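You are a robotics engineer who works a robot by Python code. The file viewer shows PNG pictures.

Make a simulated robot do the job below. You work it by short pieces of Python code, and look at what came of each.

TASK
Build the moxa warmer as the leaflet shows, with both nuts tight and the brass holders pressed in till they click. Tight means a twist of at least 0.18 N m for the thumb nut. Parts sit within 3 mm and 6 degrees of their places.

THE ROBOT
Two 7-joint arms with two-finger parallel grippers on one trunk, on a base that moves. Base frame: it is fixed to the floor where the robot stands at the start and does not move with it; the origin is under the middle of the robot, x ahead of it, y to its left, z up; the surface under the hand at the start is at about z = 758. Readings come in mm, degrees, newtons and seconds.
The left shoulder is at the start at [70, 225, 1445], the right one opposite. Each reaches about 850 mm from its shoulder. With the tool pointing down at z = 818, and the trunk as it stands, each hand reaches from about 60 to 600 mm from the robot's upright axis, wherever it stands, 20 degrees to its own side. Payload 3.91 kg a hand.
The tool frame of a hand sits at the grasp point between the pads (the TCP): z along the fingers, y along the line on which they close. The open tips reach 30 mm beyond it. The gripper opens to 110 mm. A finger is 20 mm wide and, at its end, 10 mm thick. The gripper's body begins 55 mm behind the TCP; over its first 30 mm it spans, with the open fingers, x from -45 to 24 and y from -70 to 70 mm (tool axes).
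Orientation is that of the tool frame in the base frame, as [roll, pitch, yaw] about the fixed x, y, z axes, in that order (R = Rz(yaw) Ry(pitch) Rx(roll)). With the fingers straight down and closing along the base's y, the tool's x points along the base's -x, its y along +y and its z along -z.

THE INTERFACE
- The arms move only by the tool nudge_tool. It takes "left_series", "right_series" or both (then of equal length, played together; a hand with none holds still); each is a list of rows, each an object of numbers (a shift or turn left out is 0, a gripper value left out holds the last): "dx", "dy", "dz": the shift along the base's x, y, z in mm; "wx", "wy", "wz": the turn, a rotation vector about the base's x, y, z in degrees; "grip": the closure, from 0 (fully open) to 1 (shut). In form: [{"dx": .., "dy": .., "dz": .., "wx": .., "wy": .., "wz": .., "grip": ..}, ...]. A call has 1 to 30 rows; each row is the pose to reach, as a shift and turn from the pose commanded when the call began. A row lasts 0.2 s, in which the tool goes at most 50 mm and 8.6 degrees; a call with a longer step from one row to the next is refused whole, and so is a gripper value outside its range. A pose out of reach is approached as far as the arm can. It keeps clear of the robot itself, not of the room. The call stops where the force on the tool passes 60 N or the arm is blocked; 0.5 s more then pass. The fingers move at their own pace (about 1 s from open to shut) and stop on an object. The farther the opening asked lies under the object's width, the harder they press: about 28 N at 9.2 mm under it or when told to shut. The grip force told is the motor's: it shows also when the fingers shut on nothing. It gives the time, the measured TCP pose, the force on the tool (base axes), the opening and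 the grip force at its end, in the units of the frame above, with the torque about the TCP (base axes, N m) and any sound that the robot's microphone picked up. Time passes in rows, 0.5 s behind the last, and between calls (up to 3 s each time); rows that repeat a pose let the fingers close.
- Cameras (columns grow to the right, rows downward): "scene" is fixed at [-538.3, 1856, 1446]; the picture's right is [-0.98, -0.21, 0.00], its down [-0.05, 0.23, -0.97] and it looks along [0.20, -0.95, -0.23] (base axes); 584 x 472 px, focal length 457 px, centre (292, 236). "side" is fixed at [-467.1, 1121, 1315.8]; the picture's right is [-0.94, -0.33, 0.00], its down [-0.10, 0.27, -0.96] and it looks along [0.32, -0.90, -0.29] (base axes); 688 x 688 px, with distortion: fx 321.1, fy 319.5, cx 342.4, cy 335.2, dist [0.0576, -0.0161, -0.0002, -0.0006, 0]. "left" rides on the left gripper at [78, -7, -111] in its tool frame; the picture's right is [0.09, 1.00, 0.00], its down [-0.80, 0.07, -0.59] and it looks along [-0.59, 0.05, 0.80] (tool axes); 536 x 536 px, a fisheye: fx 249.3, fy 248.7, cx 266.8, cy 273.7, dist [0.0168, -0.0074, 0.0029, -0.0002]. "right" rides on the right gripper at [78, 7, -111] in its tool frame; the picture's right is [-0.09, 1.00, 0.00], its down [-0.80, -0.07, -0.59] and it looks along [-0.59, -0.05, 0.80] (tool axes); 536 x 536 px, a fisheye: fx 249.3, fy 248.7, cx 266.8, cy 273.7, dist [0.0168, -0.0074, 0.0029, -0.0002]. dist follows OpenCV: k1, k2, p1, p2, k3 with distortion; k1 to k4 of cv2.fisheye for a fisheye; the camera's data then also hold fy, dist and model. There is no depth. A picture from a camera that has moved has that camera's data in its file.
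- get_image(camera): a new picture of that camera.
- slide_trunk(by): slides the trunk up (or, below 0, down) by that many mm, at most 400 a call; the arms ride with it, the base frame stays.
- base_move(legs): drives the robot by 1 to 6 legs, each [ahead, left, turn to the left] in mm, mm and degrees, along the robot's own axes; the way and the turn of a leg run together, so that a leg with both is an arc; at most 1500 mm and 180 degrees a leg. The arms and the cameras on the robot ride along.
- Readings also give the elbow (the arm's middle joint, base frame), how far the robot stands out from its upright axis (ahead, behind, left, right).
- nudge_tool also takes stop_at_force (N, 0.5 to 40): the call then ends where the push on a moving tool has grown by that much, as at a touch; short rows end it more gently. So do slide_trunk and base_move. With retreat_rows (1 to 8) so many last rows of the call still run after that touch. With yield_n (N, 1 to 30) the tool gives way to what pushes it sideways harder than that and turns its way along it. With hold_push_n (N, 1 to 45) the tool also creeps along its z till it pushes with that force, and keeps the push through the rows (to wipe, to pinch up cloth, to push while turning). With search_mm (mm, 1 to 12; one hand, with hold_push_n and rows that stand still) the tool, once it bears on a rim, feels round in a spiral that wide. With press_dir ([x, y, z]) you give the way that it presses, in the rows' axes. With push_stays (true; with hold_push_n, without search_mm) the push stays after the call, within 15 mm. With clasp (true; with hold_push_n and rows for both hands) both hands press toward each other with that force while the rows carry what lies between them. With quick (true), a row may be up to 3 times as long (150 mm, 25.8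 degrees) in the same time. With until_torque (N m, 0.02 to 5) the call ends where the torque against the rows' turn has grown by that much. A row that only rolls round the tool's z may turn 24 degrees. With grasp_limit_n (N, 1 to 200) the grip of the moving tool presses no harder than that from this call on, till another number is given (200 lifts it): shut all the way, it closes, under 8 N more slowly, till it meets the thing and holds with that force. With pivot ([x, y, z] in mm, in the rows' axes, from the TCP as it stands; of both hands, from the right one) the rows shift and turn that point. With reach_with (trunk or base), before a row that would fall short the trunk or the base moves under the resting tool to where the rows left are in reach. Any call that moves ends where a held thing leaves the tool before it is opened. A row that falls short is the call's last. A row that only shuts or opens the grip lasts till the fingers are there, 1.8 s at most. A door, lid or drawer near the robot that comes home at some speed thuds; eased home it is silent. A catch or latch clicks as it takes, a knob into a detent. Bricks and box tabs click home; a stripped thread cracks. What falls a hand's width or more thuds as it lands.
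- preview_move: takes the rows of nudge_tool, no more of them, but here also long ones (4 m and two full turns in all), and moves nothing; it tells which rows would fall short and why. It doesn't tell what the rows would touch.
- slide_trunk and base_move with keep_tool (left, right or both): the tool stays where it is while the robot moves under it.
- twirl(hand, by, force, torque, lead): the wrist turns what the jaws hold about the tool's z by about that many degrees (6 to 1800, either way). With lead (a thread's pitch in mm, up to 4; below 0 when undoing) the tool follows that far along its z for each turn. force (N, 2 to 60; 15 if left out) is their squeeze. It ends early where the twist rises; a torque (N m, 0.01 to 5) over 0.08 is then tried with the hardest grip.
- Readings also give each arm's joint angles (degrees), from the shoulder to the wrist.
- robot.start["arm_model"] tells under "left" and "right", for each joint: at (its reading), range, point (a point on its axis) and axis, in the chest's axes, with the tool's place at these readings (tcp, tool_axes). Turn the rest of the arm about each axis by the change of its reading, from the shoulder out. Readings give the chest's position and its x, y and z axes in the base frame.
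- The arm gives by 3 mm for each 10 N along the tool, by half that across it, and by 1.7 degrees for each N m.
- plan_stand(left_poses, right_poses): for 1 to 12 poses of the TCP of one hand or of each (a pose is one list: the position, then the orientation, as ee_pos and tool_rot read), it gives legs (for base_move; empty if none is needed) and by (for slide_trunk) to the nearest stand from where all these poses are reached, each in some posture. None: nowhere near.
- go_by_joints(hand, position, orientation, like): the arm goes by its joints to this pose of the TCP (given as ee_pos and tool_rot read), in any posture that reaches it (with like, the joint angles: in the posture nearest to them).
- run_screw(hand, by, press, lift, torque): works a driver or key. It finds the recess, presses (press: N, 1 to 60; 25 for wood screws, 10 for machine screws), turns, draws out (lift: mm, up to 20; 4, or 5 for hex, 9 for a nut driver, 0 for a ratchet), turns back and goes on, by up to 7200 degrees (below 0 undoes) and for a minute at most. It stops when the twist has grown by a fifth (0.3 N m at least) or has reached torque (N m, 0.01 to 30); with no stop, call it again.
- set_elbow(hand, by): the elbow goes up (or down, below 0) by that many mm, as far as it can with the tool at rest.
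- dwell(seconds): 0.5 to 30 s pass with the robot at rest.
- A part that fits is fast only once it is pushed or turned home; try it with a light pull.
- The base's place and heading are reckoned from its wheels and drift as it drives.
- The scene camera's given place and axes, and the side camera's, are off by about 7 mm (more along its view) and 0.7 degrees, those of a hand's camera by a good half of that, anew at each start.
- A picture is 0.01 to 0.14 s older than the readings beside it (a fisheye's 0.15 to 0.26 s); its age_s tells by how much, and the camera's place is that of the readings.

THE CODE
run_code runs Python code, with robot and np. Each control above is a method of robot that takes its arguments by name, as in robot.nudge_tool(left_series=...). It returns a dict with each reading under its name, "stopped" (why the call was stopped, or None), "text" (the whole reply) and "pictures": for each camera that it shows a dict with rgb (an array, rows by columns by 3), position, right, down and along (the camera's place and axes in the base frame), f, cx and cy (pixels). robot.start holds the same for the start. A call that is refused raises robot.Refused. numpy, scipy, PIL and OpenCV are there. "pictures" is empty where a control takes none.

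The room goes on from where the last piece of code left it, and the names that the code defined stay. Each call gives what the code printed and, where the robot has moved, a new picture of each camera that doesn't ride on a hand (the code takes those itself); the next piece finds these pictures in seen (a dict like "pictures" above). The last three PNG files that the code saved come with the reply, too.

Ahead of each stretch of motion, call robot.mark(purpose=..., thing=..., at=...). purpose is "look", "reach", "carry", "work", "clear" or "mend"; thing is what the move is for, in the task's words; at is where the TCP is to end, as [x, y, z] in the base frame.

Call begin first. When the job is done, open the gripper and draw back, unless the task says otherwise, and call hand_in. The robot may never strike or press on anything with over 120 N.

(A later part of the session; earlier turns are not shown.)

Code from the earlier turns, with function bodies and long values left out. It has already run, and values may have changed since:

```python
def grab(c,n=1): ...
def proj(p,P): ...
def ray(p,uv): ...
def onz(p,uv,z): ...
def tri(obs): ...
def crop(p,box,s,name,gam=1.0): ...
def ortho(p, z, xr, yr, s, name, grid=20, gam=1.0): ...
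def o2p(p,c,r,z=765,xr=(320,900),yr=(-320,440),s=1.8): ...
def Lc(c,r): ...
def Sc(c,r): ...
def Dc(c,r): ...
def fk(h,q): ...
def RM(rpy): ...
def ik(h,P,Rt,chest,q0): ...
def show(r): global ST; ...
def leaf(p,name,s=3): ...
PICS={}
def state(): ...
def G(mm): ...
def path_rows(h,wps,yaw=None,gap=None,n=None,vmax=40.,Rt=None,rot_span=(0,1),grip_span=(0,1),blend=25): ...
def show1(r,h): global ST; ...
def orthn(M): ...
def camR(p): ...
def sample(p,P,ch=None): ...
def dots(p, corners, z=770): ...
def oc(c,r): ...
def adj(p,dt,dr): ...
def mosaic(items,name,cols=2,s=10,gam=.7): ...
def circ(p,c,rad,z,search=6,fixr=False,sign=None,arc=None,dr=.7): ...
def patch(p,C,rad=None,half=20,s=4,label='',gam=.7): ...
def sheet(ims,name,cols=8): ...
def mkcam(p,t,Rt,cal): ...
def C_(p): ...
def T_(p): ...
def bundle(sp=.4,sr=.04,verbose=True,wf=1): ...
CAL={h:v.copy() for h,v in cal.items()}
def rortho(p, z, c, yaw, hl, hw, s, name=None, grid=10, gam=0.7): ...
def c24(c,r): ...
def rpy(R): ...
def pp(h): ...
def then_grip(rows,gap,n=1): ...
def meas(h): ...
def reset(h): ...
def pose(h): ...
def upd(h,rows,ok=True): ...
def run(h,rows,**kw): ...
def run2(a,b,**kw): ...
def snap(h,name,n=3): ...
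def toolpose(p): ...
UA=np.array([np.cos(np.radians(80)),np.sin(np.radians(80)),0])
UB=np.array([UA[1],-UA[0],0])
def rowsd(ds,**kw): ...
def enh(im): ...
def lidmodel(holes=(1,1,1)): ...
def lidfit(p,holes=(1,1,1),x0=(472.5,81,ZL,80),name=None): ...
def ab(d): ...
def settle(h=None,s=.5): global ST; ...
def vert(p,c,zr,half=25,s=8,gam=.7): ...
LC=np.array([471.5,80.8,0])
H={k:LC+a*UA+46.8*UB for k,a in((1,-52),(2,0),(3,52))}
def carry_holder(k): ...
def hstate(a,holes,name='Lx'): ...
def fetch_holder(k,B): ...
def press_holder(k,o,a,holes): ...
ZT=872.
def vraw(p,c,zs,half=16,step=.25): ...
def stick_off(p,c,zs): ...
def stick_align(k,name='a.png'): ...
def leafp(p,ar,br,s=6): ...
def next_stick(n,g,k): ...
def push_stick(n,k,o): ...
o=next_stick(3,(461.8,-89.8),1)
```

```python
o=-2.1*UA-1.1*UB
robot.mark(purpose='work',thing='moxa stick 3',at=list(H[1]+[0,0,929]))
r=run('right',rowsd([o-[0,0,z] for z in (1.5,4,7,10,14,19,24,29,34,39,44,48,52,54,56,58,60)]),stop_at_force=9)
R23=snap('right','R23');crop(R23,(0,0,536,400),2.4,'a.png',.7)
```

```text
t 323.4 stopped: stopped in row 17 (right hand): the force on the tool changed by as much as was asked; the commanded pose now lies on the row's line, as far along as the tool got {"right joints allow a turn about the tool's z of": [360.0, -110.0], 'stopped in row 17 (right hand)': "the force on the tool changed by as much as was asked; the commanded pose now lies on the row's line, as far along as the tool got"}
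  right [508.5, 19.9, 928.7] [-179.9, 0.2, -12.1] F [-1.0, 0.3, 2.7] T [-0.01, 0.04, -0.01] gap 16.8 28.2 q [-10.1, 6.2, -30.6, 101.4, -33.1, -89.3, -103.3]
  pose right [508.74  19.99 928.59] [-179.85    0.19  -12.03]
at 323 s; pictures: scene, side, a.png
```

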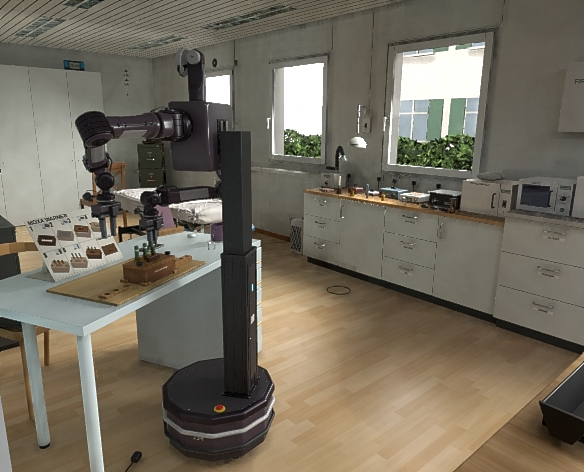

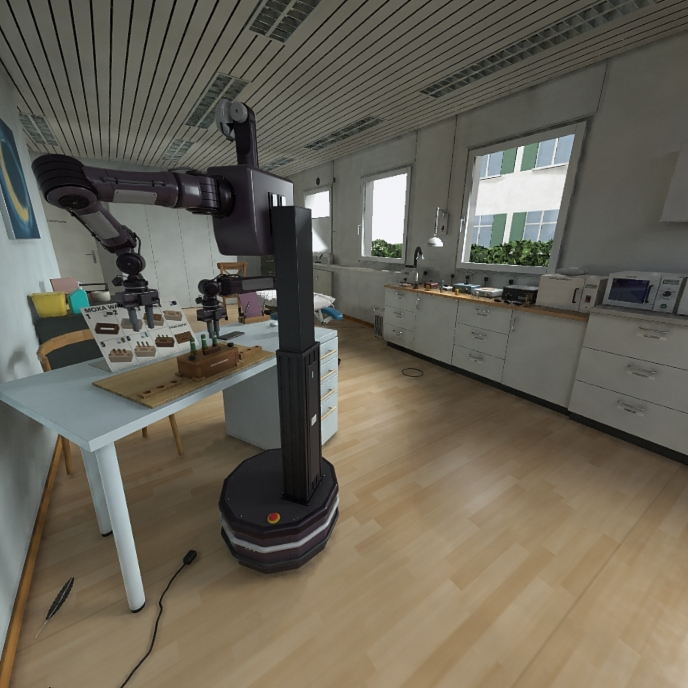

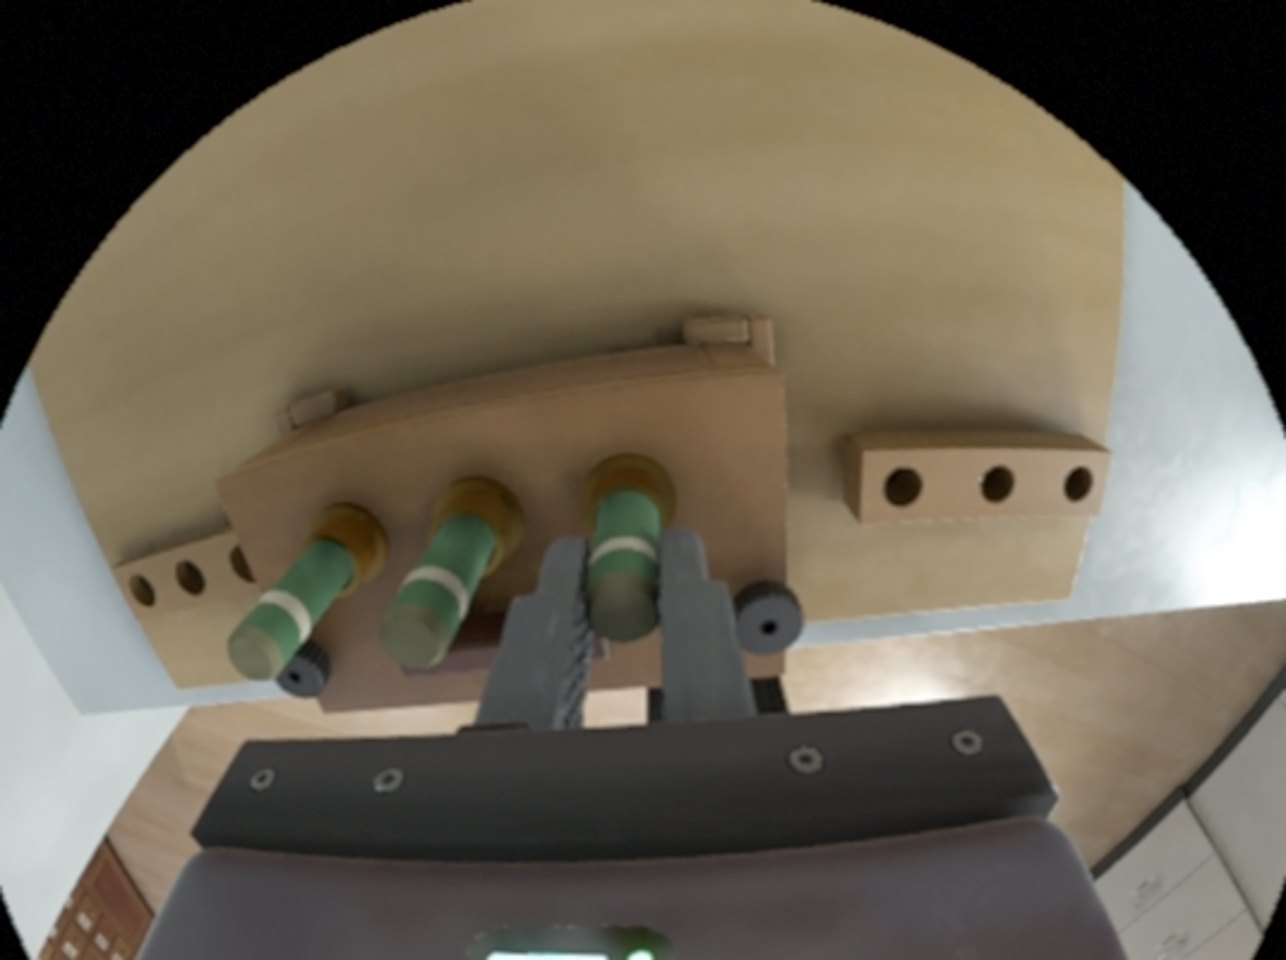

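```python
robot.mark(purpose='clear',thing='moxa stick 3',at=[480,-130,1010])
run('right',[dict(grip=G(32))])
t,R=pose('right')
b=path_rows('right',[[t[0],t[1],990],[480,-130,1010]],-12,110,blend=22,vmax=32,grip_span=(.3,1))
a=[dict(grip=r_['grip']) if r_['grip']<G(37) else dict(grip=G(37)) for r_ in b]
print(robot.preview_move(left_series=a,right_series=b)['text'])
r=run2(a,b);settle()
R24=snap('right','R24',5);L34=snap('left','L34',5)
for p in(R24,L34):
    Wl=lidfit(p,holes=(0,0,0))
    for a_ in(94.5,-95.3):
        c=circ(p,Wl(a_,0),3.1,Wl(0,0)[2]+16,sign=1,search=4,fixr=True);print('nut',a_,ab(c[0]-Wl(a_,0)))
for a_ in(94.5,-95.3):
    print(tri([(p,proj(p,circ(p,LC+a_*UA,3.1,866.6,sign=1,search=5,fixr=True)[0])) for p in(R24,L34)]))
crop(R24,(0,100,260,320),5,'a.png',.7);crop(L34,(330,90,536,260),6,'b.png',.7)
D=grab('side',6);crop(D,(150,320,270,400),10,'c.png',.8)
```

```text
t 324.2 stopped: None {'left_mean force': [0.08, -0.08, 0.33], 'right_mean force': [-0.39, -0.03, 0.95], "right joints allow a turn about the tool's z of": [360.0, -110.0]}
  right [508.9, 19.7, 928.7] [-179.9, 0.2, -12.1] F [0.6, 0.4, 0.5] T [0.0, 0.0, -0.01] gap 31.9 0.0 q [-10.1, 6.2, -30.6, 101.3, -33.1, -89.3, -103.3]
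  innov [ 0.4 -0.4 -0.3]
  pose right [508.93  19.77 928.41] [-179.88    0.19  -12.03]
every row is in reach
t 326.4 stopped: None {"left joints allow a turn about the tool's z of": [120.0, -220.0], "right joints allow a turn about the tool's z of": [130.0, 0.0]}
  left [510.7, 334.6, 1046.3] [179.5, -0.2, -10.0] F [0.5, -0.4, -0.5] T [-0.05, 0.0, -0.02] gap 109.7 0.1 q [88.6, 72.5, -118.4, 126.0, -65.0, -17.3, -50.8]
  innov [-0.2  1.1 -0.7]
  pose left [ 511.06  334.41 1045.9 ] [179.69  -0.08 -10.03]
t 326.4 stopped: None {"left joints allow a turn about the tool's z of": [120.0, -220.0], "right joints allow a turn about the tool's z of": [130.0, 0.0]}
  right [479.1, -129.6, 1010.4] [-179.9, 0.0, -12.0] F [-0.1, -0.4, -0.3] T [-0.01, 0.01, 0.03] gap 109.7 0.1 q [-31.0, -9.1, 3.9, 128.5, -39.7, -98.7, -136.3]
  innov [-1.2  0.6  1. ]
  pose right [ 479.33 -129.69 1010.56] [-179.97   -0.04  -11.96]
  lid [470.69  80.04 849.94  80.2 ] {'far': (22, 0.45), 'left': (10, -0.54), 'near': (20, 0.2), 'right': (23, -0.05)}
nut 94.5 [ 0.24 -0.35 16.  ]
nut -95.3 [-1.01 -0.42 16.  ]
  lid [471.34  82.6  851.73  79.87] {'far': (31, 0.01), 'left': (8, 0.09), 'near': (10, -0.02), 'right': (3, 0.11)}
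nut 94.5 [-0.38 -0.15 16.  ]
nut -95.3 [ 0.17 -0.14 16.  ]
(array([486.6, 174. , 865.4]), [[-0.1, -0.2], [-0.0, 0.2]])
(array([453.4, -14.3, 865. ]), [[0.0, 0.1], [0.0, -0.1]])
at 327 s; pictures: scene, side, a.png, b.png, c.png
```

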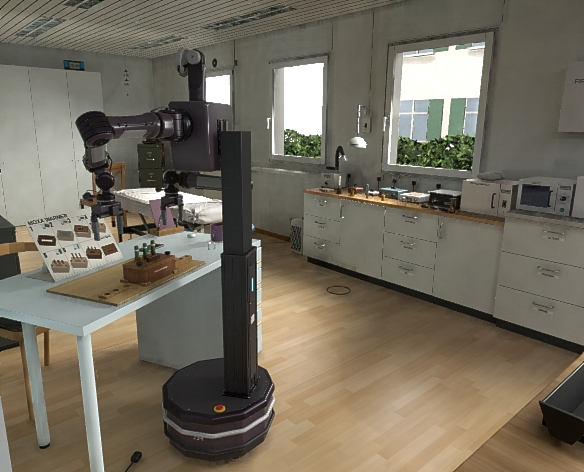

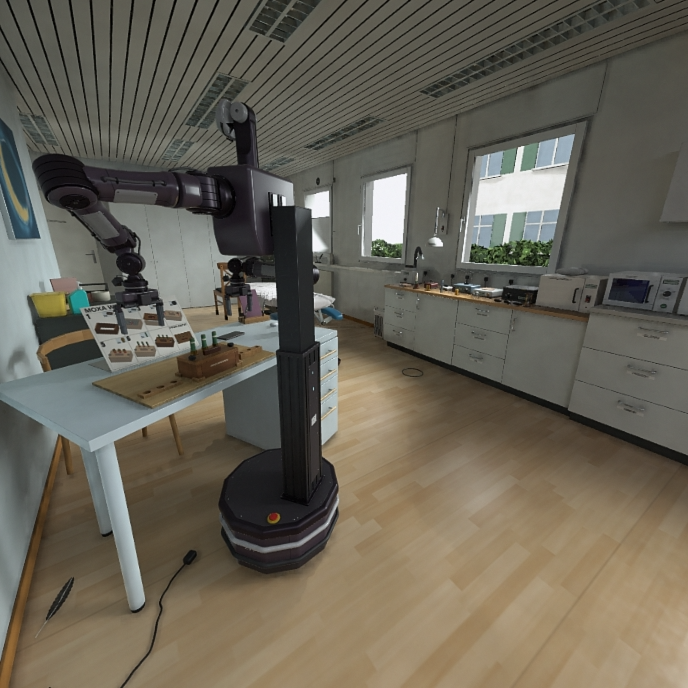

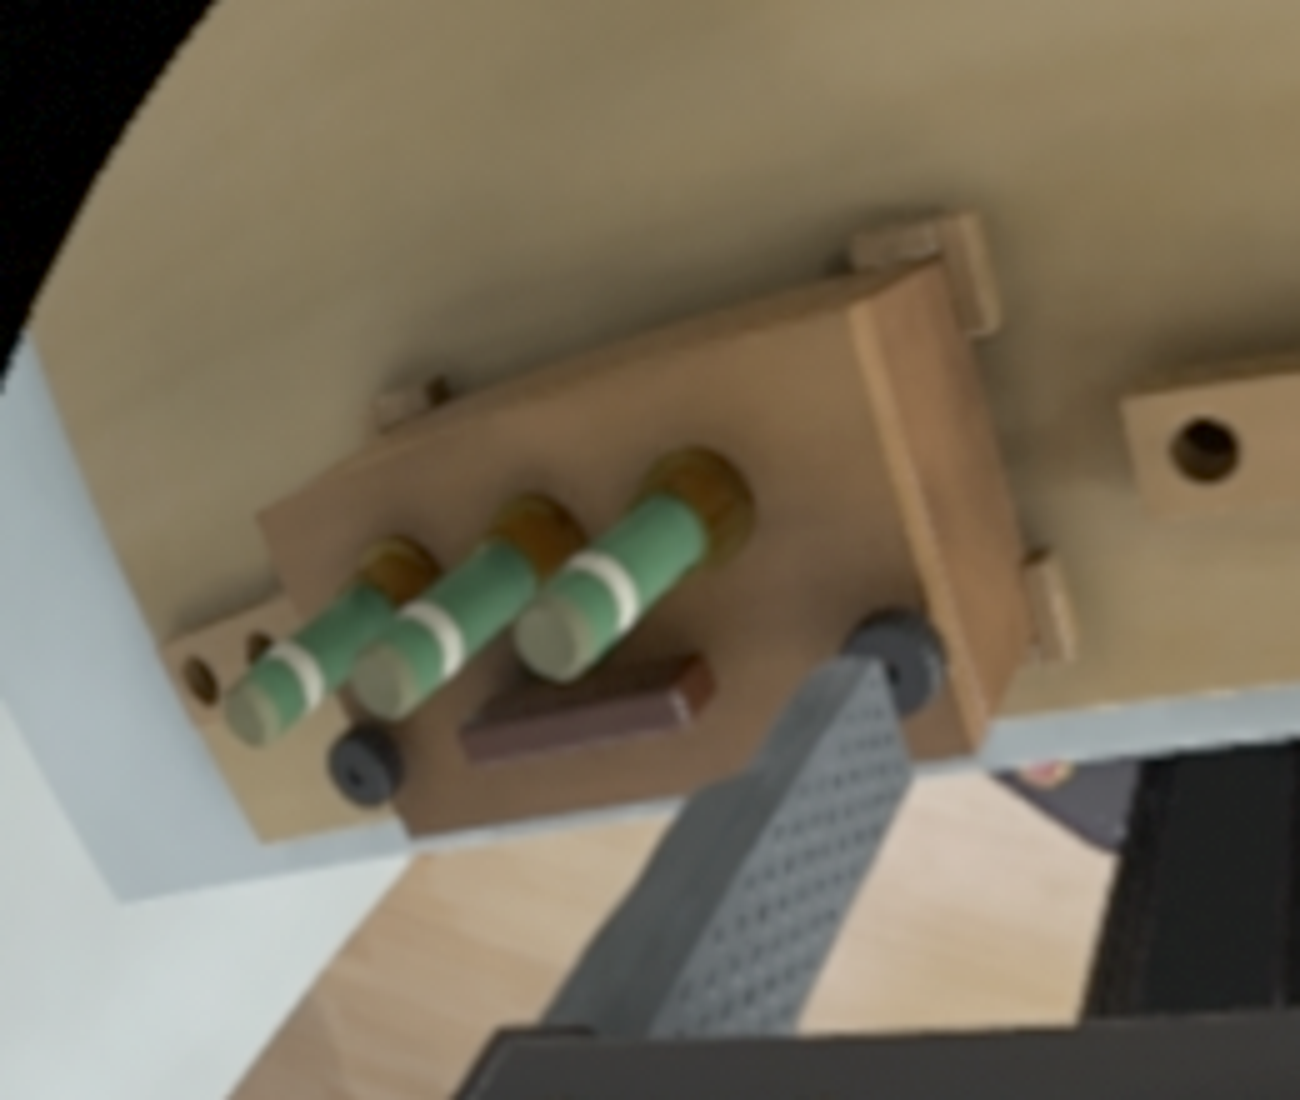

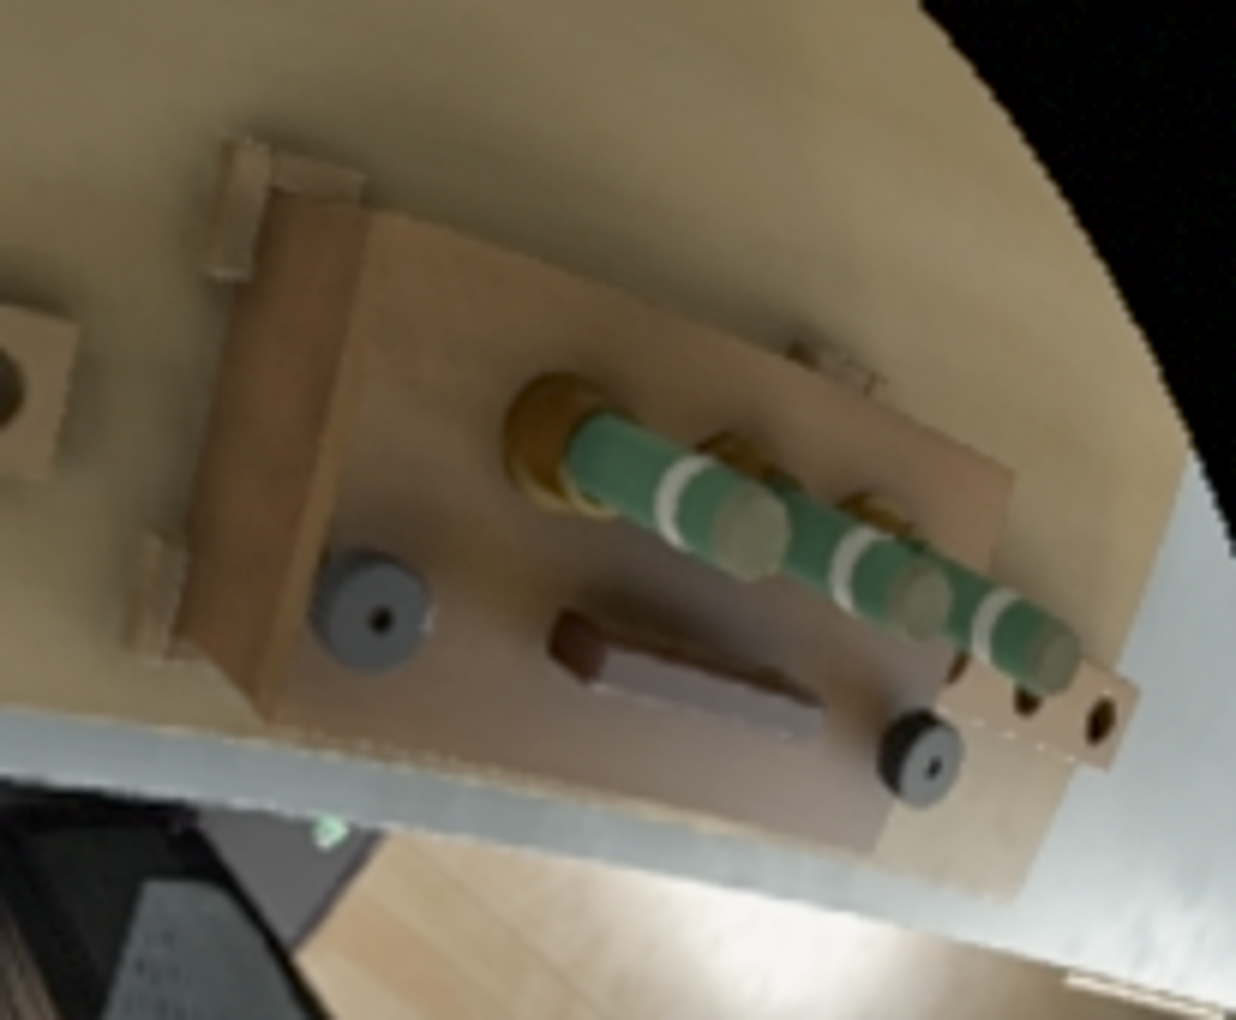

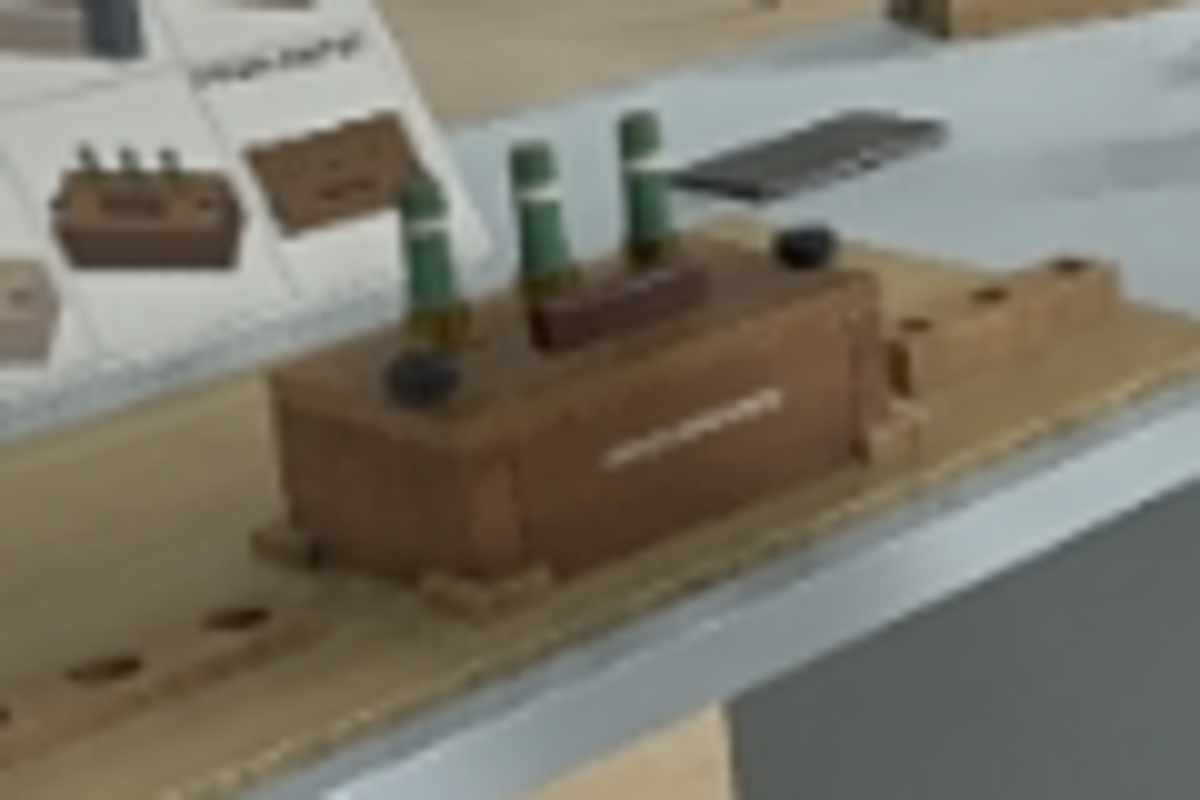

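```python
n1=np.array([486.6,174.,865.4]);n2=np.array([453.4,-14.3,865.]);mid=(n1+n2)/2+.4*UA
for a_,pr,pl in((52,(250,718),(752,537)),(0,(376,684),(921,604)),(-52,(548,642),(1053,657))):
    X,e=tri([(R24,(pr[0]/5-.5,100+pr[1]/5-.5)),(L34,(330+pl[0]/6-.5,90+pl[1]/6-.5))])
    print(a_,ab(X-(mid+a_*UA+46.8*UB-[0,0,16])),e)
```

```text
52 [ 1.33  0.79 72.3 ] [[0.0, 0.1], [0.0, -0.1]]
0 [ 1.92  0.62 73.6 ] [[0.1, 0.2], [0.0, -0.2]]
-52 [ 1.33  0.65 72.9 ] [[-0.1, -0.4], [-0.0, 0.4]]
at 327 s; pictures: none, as the robot has not moved
```

Request:
hand_in()

```text
Handed in.
```

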